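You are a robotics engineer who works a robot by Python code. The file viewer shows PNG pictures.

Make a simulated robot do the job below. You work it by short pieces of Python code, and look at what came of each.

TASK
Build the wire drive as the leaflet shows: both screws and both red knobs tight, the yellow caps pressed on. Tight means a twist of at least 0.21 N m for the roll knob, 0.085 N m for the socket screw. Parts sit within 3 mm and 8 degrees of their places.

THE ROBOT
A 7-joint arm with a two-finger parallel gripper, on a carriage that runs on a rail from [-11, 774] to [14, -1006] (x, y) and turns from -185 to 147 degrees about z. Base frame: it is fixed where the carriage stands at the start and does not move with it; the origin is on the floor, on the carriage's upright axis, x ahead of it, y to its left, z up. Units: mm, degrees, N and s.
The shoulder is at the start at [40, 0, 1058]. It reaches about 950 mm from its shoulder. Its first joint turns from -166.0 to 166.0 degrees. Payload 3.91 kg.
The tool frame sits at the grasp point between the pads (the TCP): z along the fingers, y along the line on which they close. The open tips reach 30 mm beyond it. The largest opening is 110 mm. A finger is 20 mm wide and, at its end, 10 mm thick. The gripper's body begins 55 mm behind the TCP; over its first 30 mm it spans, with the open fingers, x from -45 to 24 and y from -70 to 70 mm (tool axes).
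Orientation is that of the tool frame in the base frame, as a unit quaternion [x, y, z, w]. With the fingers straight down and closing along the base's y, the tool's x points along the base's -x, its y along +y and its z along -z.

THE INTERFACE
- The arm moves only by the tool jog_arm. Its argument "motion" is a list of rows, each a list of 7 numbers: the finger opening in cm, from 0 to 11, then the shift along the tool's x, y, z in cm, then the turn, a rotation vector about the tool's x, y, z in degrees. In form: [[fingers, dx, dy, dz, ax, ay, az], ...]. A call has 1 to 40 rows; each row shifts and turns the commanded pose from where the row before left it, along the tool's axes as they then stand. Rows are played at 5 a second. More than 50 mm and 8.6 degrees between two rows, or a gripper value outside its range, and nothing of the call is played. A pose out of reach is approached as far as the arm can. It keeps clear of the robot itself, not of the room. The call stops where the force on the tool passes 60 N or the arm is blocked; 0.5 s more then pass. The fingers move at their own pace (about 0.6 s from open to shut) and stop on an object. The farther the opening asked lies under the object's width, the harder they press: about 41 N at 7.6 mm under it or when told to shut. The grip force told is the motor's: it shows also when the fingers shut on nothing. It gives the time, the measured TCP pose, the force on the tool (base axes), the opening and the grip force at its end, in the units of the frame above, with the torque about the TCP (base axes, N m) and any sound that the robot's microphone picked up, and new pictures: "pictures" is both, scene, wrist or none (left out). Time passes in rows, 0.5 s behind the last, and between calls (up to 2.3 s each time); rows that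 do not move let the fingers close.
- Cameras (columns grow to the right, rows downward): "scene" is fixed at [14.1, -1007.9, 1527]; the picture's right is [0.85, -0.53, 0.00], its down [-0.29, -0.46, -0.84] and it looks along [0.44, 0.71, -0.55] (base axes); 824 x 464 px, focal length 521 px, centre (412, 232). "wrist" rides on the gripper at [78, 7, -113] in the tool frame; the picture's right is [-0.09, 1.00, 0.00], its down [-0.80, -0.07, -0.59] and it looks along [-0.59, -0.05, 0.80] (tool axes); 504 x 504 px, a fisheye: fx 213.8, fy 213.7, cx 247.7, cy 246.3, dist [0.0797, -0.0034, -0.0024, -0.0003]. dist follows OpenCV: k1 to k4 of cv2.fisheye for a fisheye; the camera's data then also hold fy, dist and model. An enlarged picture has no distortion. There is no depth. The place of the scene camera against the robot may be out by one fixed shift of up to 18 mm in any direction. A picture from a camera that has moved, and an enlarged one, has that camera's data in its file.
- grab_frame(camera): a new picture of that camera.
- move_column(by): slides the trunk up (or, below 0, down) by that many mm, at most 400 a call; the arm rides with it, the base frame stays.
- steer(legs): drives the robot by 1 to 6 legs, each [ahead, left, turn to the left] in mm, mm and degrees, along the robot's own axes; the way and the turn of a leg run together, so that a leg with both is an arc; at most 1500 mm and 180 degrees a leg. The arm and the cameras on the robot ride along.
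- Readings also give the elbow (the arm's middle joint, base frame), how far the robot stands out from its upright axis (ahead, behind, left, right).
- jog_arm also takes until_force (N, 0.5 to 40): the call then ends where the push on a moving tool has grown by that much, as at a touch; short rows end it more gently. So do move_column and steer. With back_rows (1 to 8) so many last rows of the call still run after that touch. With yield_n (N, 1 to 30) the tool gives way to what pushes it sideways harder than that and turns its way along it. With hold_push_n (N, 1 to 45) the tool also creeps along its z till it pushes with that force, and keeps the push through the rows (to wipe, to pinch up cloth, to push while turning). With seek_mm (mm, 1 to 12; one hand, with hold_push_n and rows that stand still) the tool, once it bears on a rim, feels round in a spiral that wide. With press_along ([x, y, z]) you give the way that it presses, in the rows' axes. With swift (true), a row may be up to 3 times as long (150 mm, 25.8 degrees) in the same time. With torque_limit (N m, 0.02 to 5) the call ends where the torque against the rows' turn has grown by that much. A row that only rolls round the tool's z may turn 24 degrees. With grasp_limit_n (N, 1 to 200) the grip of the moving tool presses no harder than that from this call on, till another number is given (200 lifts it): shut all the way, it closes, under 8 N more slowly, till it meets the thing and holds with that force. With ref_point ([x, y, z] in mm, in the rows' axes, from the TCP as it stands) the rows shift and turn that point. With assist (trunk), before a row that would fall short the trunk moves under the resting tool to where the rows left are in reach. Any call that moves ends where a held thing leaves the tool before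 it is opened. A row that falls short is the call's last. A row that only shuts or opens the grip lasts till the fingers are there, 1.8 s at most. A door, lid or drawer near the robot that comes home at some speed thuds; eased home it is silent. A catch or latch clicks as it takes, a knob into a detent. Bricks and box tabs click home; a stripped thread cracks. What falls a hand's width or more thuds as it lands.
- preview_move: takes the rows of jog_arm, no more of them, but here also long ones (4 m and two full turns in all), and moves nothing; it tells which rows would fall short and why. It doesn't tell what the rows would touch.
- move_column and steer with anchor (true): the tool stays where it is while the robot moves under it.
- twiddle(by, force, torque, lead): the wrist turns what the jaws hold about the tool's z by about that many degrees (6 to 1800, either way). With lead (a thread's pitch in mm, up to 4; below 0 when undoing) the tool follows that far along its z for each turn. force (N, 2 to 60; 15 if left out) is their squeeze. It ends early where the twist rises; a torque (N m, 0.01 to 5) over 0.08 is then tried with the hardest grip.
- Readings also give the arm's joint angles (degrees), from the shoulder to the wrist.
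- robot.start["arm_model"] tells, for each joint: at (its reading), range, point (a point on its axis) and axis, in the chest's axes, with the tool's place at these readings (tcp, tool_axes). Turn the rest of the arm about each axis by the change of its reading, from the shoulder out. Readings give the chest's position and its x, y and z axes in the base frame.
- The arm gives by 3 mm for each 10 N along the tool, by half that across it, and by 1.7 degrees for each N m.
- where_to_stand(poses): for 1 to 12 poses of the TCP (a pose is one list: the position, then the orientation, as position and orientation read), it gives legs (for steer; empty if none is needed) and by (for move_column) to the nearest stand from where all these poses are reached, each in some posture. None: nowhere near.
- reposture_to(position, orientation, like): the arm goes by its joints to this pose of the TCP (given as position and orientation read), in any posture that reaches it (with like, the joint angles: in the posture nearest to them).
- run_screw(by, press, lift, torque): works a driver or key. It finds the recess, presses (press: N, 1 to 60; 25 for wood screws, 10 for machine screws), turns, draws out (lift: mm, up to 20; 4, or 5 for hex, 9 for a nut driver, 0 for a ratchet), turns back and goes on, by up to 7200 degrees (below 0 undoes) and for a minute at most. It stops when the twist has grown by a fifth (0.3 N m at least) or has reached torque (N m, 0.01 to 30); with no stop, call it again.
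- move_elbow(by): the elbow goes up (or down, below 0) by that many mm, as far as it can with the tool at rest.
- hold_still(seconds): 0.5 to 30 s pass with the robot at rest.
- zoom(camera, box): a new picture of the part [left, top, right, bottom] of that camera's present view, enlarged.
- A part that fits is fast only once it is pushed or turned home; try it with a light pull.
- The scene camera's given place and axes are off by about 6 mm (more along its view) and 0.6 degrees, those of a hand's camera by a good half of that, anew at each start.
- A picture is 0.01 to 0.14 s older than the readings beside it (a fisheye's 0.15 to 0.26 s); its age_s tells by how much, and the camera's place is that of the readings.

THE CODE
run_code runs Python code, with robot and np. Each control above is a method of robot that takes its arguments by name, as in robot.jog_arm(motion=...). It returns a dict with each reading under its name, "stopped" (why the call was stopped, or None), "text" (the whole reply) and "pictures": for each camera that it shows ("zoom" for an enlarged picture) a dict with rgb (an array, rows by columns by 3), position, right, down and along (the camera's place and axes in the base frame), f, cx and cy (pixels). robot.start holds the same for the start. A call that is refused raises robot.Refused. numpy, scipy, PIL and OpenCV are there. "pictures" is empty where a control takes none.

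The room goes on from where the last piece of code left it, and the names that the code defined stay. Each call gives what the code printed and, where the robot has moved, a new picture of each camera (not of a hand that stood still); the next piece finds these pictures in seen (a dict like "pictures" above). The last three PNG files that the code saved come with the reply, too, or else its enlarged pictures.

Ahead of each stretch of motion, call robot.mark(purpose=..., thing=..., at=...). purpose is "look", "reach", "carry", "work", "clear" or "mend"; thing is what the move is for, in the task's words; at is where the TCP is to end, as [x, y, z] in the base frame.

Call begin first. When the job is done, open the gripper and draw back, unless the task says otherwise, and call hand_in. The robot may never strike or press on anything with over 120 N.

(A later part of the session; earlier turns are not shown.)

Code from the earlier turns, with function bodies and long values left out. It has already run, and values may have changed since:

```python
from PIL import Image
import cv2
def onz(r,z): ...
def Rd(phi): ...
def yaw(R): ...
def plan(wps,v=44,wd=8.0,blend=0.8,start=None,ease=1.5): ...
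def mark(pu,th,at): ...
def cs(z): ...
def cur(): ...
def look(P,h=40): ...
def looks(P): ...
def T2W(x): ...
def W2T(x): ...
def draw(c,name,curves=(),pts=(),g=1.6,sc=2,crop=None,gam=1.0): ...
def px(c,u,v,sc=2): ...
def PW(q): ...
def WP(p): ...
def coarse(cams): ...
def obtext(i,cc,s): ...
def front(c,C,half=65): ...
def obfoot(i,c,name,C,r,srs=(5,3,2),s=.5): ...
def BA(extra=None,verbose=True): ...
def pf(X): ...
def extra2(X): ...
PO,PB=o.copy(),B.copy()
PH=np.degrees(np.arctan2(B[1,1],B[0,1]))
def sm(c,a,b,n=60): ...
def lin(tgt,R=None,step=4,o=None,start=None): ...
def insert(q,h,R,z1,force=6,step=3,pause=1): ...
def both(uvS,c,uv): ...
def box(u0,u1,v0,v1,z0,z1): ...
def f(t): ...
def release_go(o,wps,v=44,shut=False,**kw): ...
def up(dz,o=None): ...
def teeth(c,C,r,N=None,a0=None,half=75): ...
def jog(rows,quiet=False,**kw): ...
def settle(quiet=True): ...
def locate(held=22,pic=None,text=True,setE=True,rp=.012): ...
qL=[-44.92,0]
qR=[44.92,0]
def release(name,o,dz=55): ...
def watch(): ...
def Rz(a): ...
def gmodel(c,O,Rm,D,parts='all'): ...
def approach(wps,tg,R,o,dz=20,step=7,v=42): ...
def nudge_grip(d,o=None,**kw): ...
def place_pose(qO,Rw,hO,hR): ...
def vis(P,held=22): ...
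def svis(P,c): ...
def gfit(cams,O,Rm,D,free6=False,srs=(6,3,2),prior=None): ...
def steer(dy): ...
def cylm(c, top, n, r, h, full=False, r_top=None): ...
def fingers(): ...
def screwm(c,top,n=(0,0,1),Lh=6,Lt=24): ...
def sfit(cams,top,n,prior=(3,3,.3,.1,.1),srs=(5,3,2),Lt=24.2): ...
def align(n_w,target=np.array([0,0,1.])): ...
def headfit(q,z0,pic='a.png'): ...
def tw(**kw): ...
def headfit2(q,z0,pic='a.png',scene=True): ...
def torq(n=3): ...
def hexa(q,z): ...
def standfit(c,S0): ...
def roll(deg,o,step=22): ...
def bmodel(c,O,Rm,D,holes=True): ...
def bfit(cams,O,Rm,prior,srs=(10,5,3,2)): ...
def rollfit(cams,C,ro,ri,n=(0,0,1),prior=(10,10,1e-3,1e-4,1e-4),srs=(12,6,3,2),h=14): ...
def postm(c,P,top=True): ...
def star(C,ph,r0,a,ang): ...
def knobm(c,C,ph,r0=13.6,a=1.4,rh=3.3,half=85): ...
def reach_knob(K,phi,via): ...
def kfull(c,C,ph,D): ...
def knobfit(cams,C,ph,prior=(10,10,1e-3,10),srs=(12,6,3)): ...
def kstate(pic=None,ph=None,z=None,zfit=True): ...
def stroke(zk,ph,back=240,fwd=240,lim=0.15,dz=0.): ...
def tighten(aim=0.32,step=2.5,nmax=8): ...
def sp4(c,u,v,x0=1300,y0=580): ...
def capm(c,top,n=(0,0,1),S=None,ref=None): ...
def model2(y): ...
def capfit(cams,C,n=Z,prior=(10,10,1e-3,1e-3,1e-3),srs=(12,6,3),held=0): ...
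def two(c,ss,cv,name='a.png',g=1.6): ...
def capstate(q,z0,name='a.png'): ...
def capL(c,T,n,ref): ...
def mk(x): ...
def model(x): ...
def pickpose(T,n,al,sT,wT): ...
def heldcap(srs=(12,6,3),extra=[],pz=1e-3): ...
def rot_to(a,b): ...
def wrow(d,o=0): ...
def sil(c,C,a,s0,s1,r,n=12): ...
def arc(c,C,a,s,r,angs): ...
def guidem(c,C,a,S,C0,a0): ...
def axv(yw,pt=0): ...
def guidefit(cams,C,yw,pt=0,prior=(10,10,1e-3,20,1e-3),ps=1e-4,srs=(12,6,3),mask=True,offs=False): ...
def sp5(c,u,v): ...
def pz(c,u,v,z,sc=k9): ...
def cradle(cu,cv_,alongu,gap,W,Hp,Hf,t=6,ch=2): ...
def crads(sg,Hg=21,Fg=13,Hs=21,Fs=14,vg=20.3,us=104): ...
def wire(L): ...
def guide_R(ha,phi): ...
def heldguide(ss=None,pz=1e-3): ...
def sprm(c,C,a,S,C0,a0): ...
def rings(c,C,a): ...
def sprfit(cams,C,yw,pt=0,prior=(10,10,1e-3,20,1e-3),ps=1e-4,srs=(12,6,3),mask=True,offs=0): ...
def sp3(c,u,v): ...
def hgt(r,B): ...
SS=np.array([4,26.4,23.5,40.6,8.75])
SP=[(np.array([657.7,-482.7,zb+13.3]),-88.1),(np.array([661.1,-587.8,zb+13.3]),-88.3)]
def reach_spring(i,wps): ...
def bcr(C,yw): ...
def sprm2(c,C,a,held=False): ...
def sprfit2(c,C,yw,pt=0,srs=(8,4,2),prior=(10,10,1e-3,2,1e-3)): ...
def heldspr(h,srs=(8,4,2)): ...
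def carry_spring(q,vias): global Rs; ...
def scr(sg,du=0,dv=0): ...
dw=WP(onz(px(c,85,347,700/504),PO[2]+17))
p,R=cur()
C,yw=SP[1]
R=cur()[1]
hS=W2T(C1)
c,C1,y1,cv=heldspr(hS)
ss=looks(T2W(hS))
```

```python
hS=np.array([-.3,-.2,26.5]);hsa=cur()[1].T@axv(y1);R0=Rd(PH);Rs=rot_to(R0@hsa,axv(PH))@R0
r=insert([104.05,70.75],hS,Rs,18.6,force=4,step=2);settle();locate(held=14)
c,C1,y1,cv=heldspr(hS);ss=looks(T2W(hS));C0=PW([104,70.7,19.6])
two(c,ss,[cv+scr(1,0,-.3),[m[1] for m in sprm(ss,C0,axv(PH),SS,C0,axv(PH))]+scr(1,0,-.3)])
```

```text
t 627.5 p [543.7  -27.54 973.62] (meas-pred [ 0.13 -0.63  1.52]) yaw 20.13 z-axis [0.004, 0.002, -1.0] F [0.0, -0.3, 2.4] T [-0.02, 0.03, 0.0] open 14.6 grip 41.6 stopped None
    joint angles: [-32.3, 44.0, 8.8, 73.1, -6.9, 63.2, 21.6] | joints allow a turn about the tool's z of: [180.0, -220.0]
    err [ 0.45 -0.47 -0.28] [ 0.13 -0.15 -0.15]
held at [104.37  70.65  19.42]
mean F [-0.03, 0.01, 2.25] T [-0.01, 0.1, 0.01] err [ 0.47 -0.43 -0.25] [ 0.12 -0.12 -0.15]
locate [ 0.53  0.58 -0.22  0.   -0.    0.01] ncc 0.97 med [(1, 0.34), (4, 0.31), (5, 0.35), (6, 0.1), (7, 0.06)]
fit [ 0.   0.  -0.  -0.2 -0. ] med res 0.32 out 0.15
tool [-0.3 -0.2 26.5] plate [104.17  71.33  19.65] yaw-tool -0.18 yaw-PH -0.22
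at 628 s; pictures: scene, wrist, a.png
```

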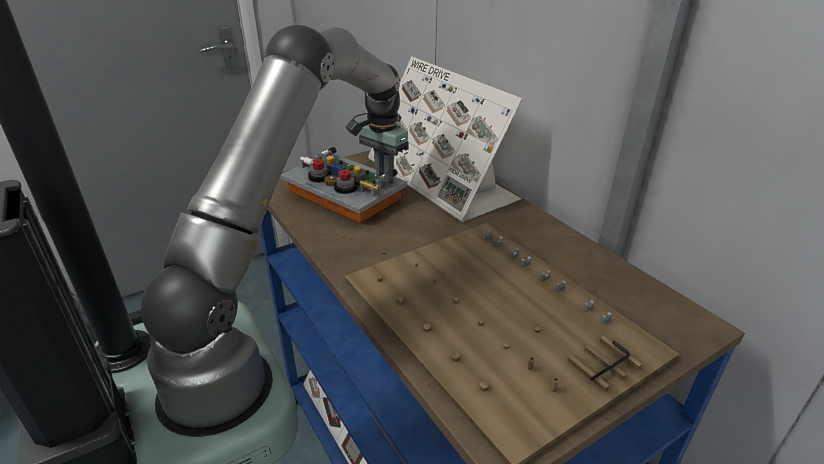

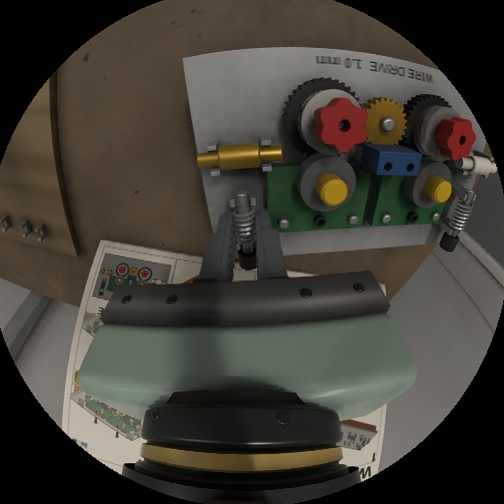

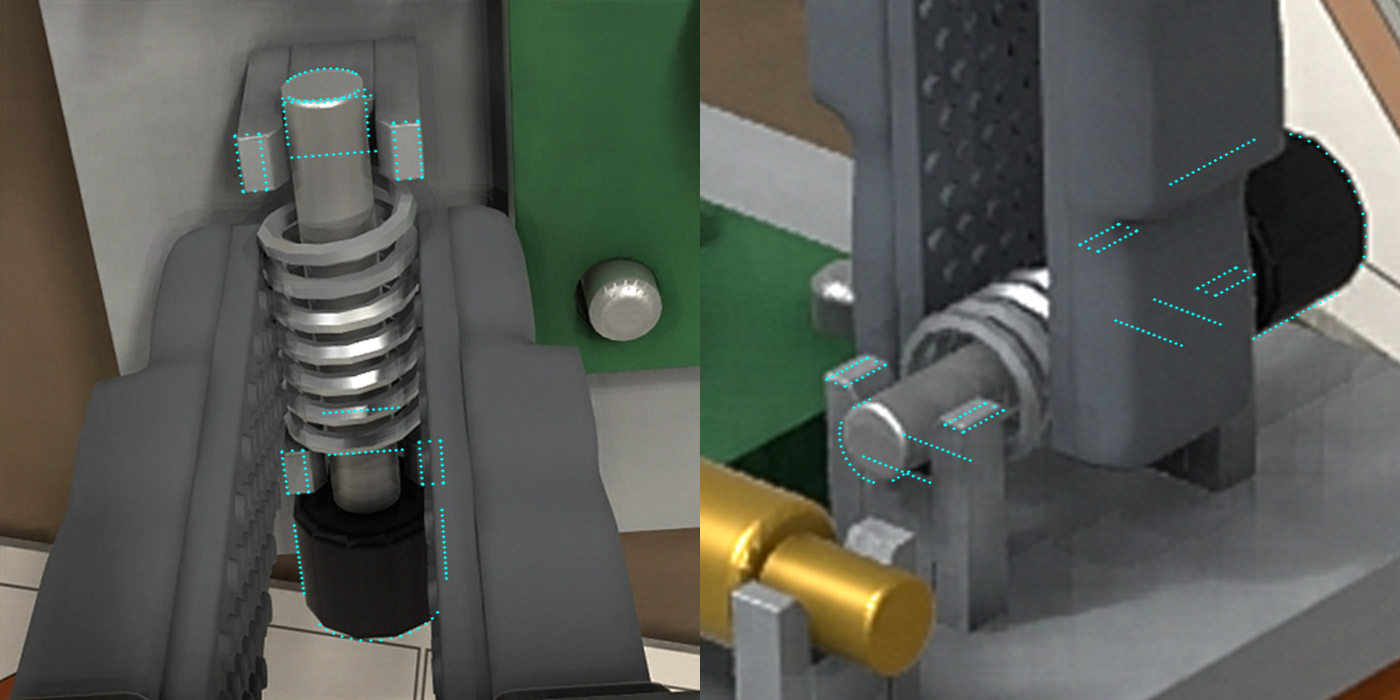

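```python
p,R=cur();end=np.array([520,-70,1110.])
mark('clear','spring unit',end)
jog([[2.2,0,0,0,0,0,0]],quiet=True)
rows,_=plan([(p+[0,0,40],R,22),(end,Rd(PH),70)],v=36,ease=2)
pr=robot.preview_move(motion=rows)['text'];print(len(rows),pr);assert 'every row' in pr
jog(rows);settle()
ss=looks(PW([0,35,15]));draw(ss,'a.png',[],sc=2.3,g=1.5)
c=look(PW([10,30,15]),85);Image.fromarray(np.rot90(draw(c,None,[],sc=2.6,g=1.6),2)).save('b.png')
```

```text
7 every row is in reach
t 630.5 p [ 520.91  -69.36 1109.5 ] (meas-pred [ 1.31  0.92 -0.72]) yaw 20.13 z-axis [-0.002, -0.001, -1.0] F [0.5, 0.1, -0.1] T [-0.04, 0.04, -0.02] open 69.8 grip 0.0 stopped None
    joint angles: [-29.6, 31.1, 9.6, 73.4, -5.0, 76.0, 18.7] | joints allow a turn about the tool's z of: [170.0, -220.0]
    err [ 1.87  0.64 -1.75] [-0.01 -0.09 -0.2 ]
mean F [0.02, 0.12, 0.41] T [-0.02, 0.01, 0.01] err [ 1.88  0.63 -1.69] [-0.02 -0.1  -0.21]
at 631 s; pictures: scene, wrist, a.png, b.png
```

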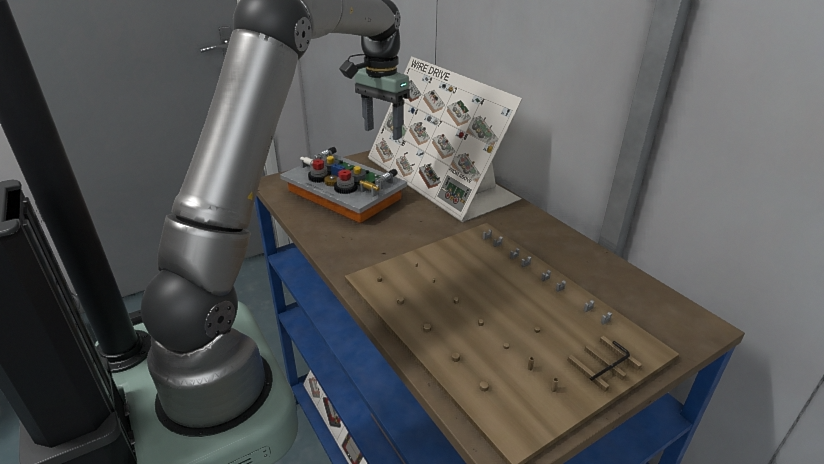

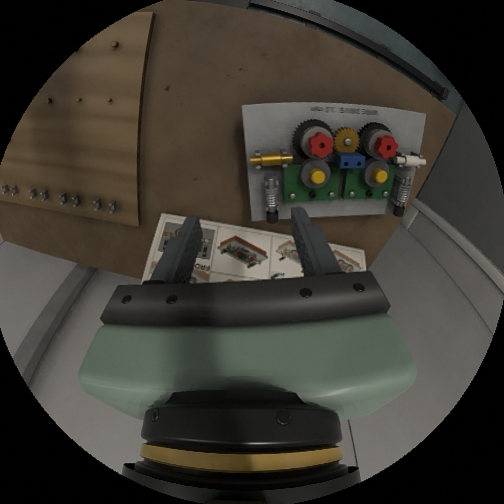

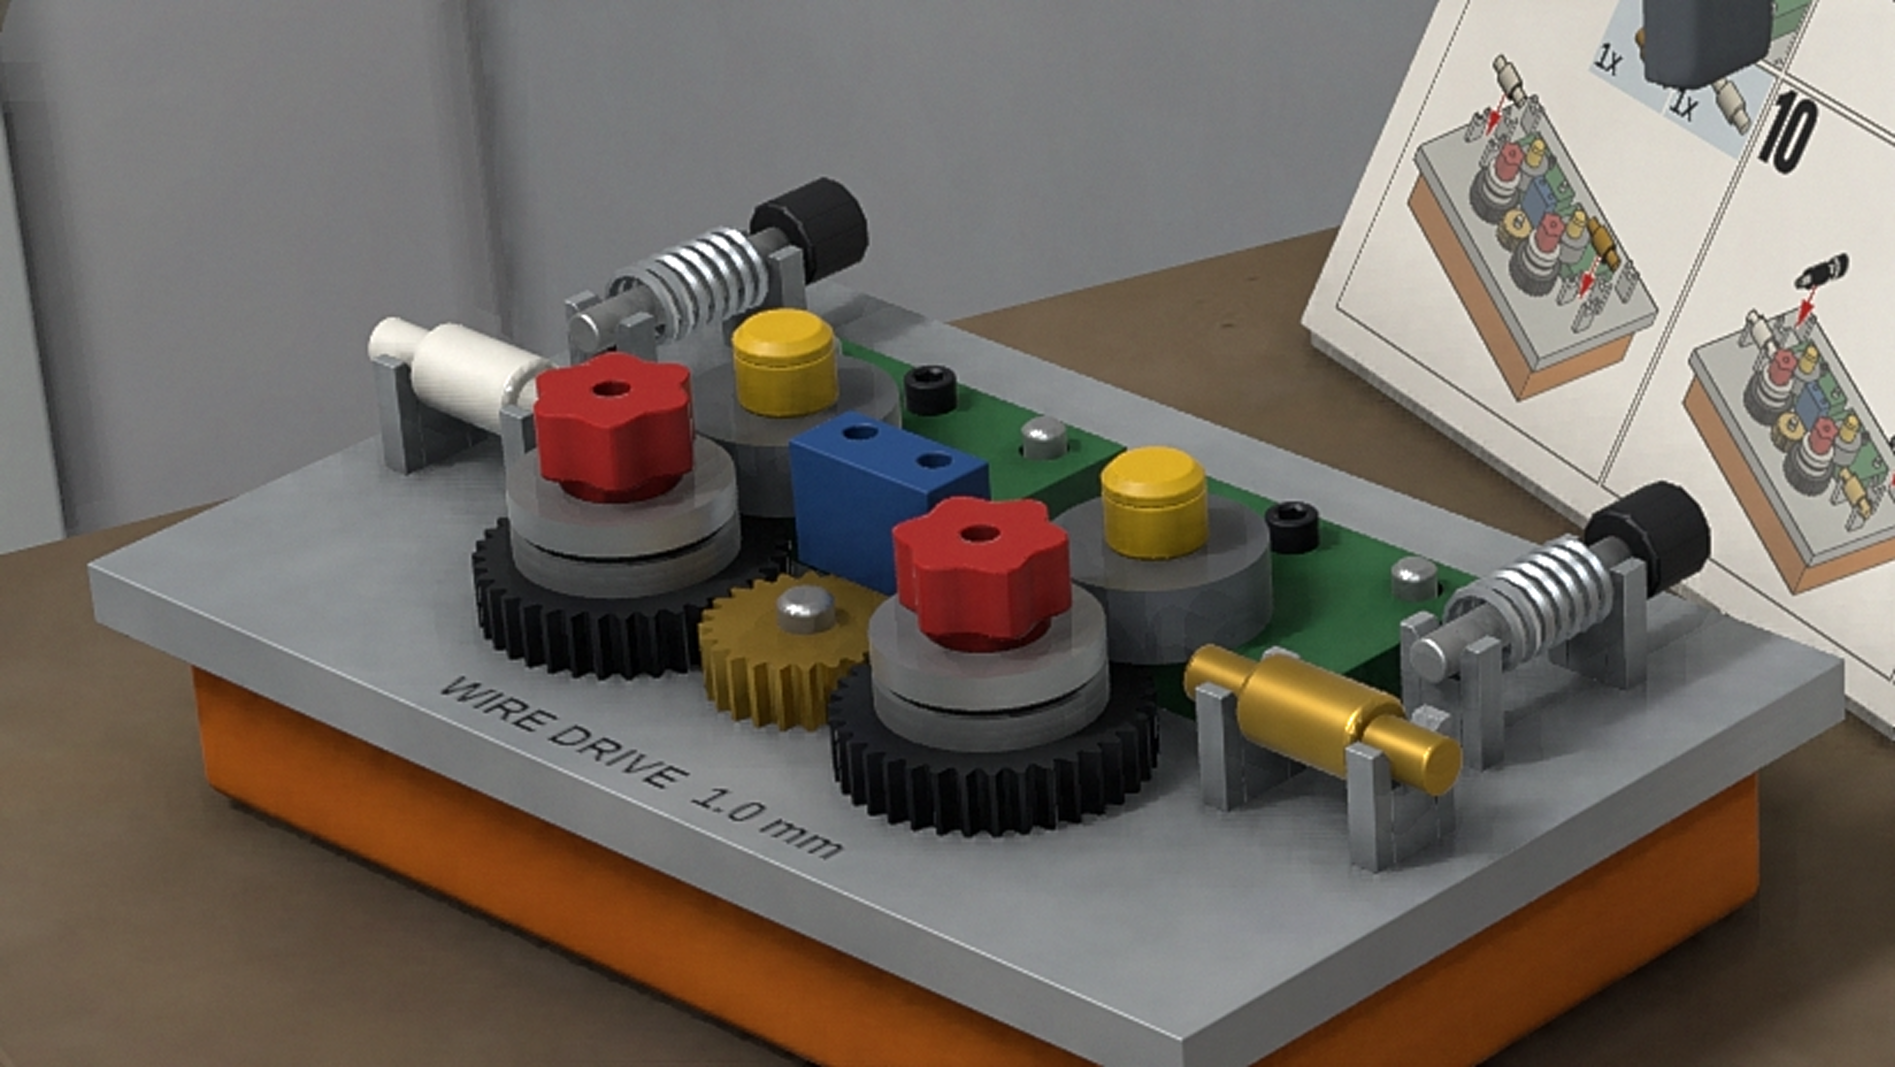

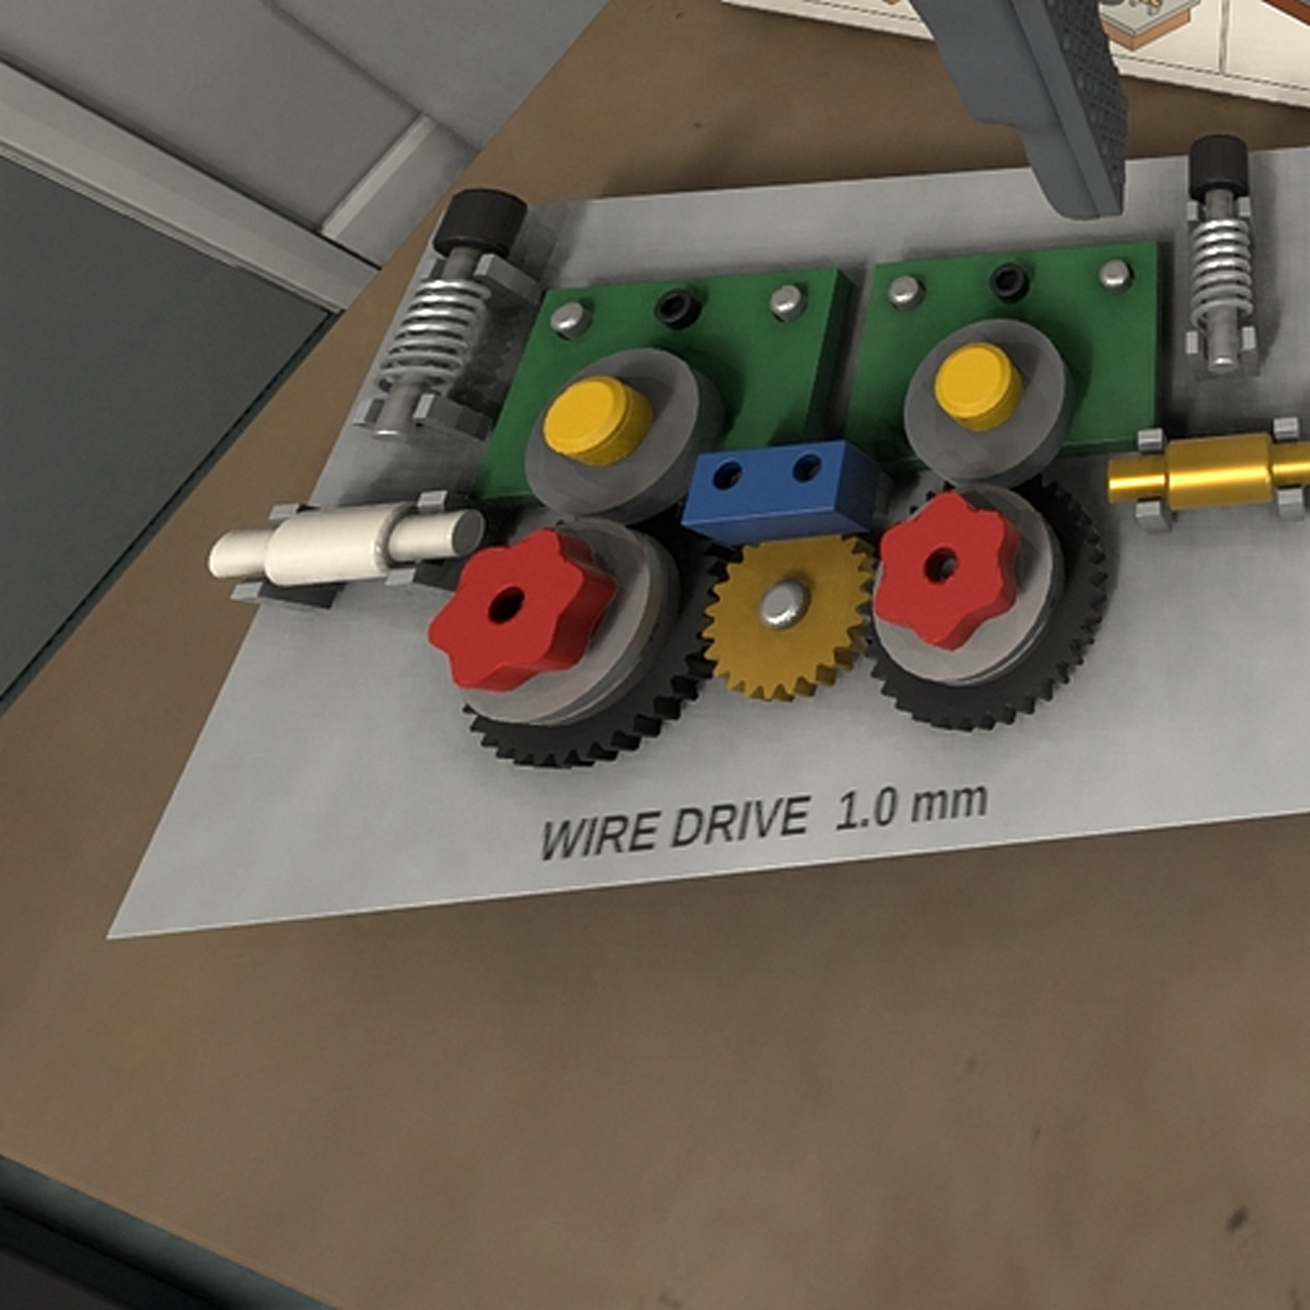

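```python
locate(held=0)
for nm,q,ph0 in(('L',qL,66.3),('R',qR,84.3)):
    C0=PW(list(q)+[43]);c=look(C0,24);ss=looks(C0)
    C,ph,cv=knobfit([c,ss],C0,ph0,prior=(10,10,1,20),srs=(10,5,2.5));print(nm,WP(C),ph-ph0)
a=robot.start['pictures']['scene']['rgb'];b=robot.grab_frame(camera='scene')['pictures']['scene']['rgb']
Image.fromarray(np.hstack([cv2.resize(x[30:464,230:760],None,fx=1.85,fy=1.85,interpolation=cv2.INTER_CUBIC) for x in(a,b)])).save('a.png')
z=robot.zoom(camera='scene',box=[425,75,535,160])['pictures']['zoom']['rgb'];Image.fromarray(cv2.resize(z,None,fx=2,fy=2,interpolation=cv2.INTER_CUBIC)).save('b.png')
```

```text
locate [-0.63 -0.04 -0.46  0.01 -0.    0.03] ncc 0.99 med [(0, 0.1), (1, 0.24), (2, 1.48), (3, 1.63), (4, 0.38), (5, 0.98), (6, 0.06), (7, 0.09)]
fit [ 0.04 -0.1  -0.09 -0.6 ] med res 0.44 out 0.25
L [-44.81   0.01  42.91] -0.6037153439319383
fit [-0.14 -0.08  0.33 -1.  ] med res 0.47 out 0.22
R [44.95 -0.16 43.33] -1.0024681745344282
at 631 s; pictures: a.png, b.png
```

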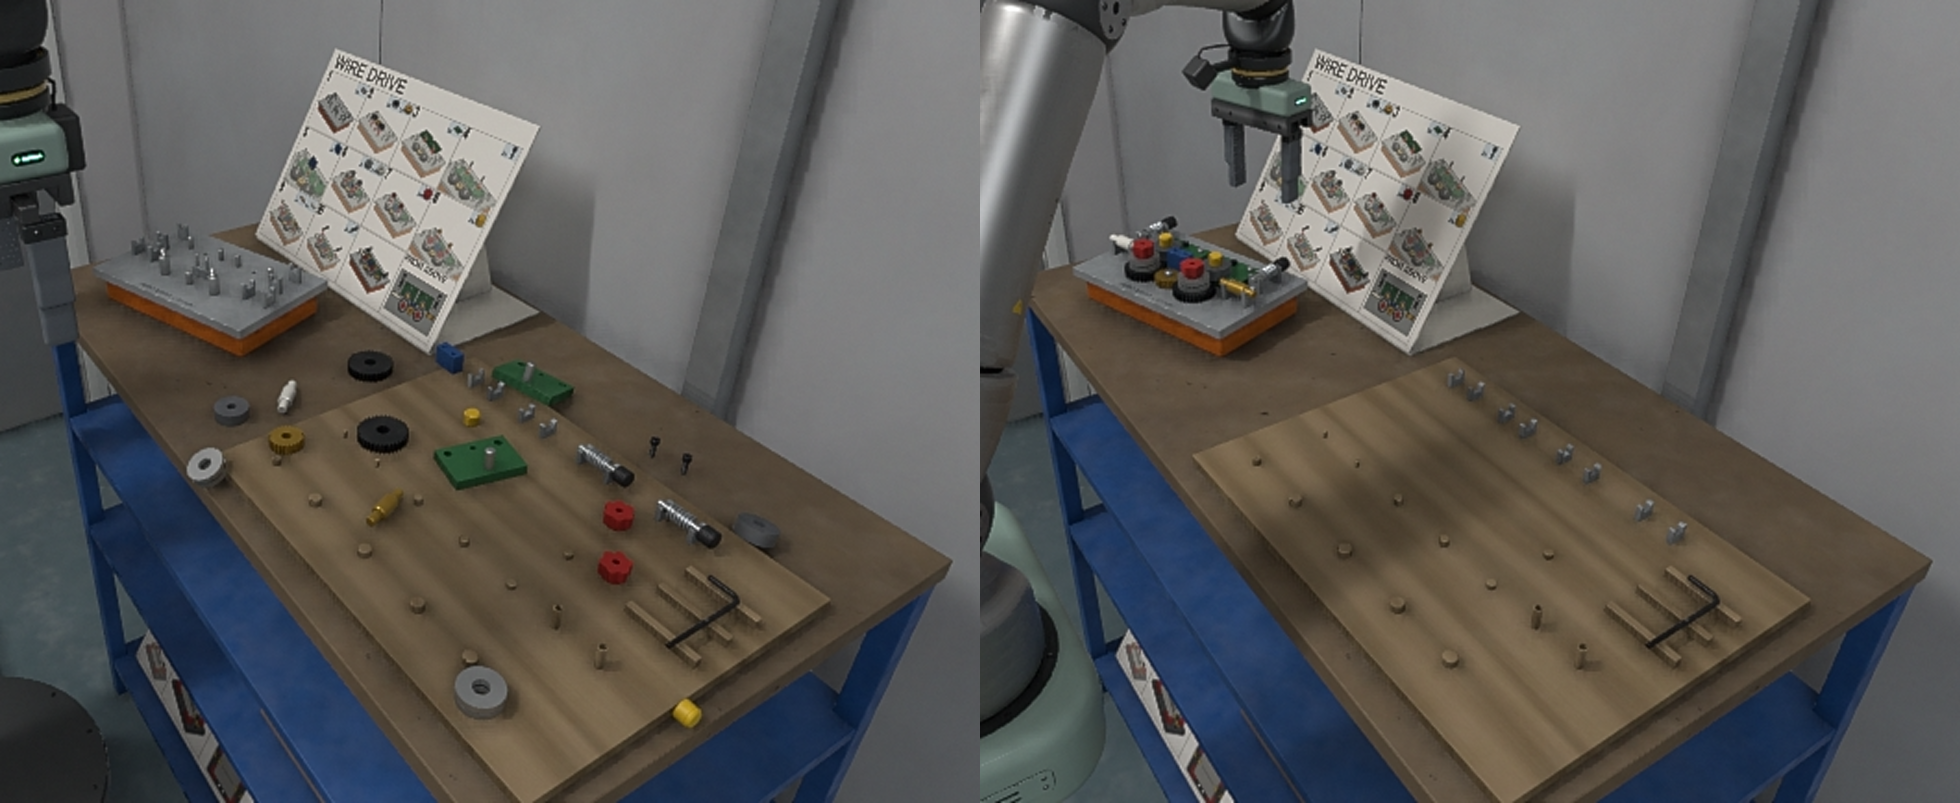

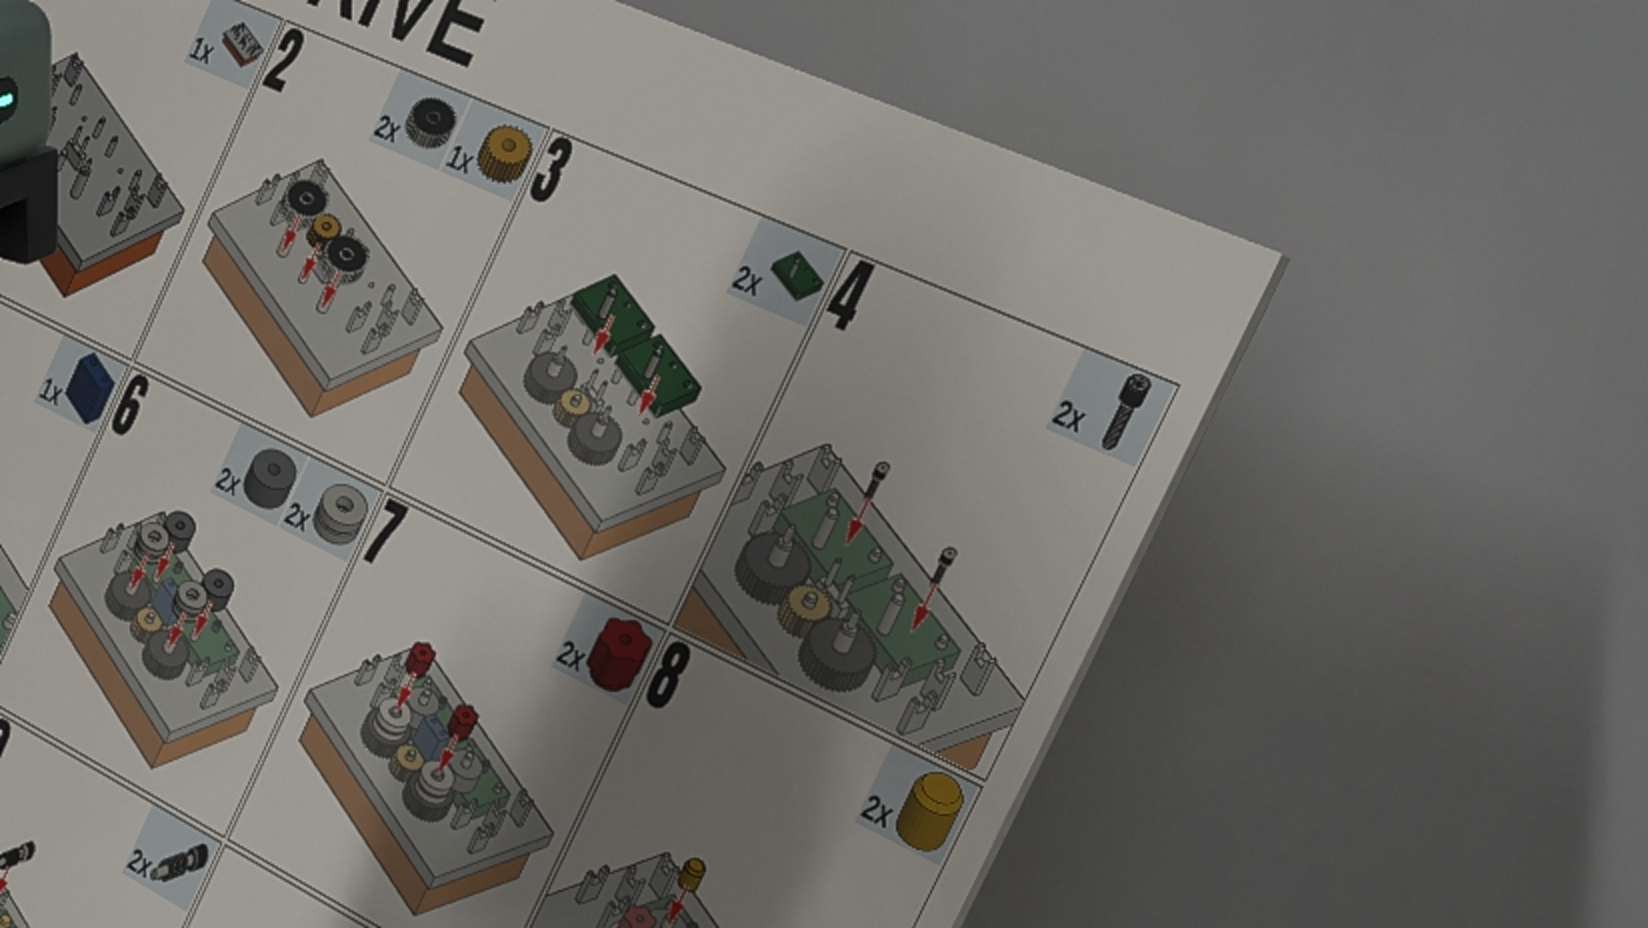

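Request:
hand_in()

```text
Handed in.
```

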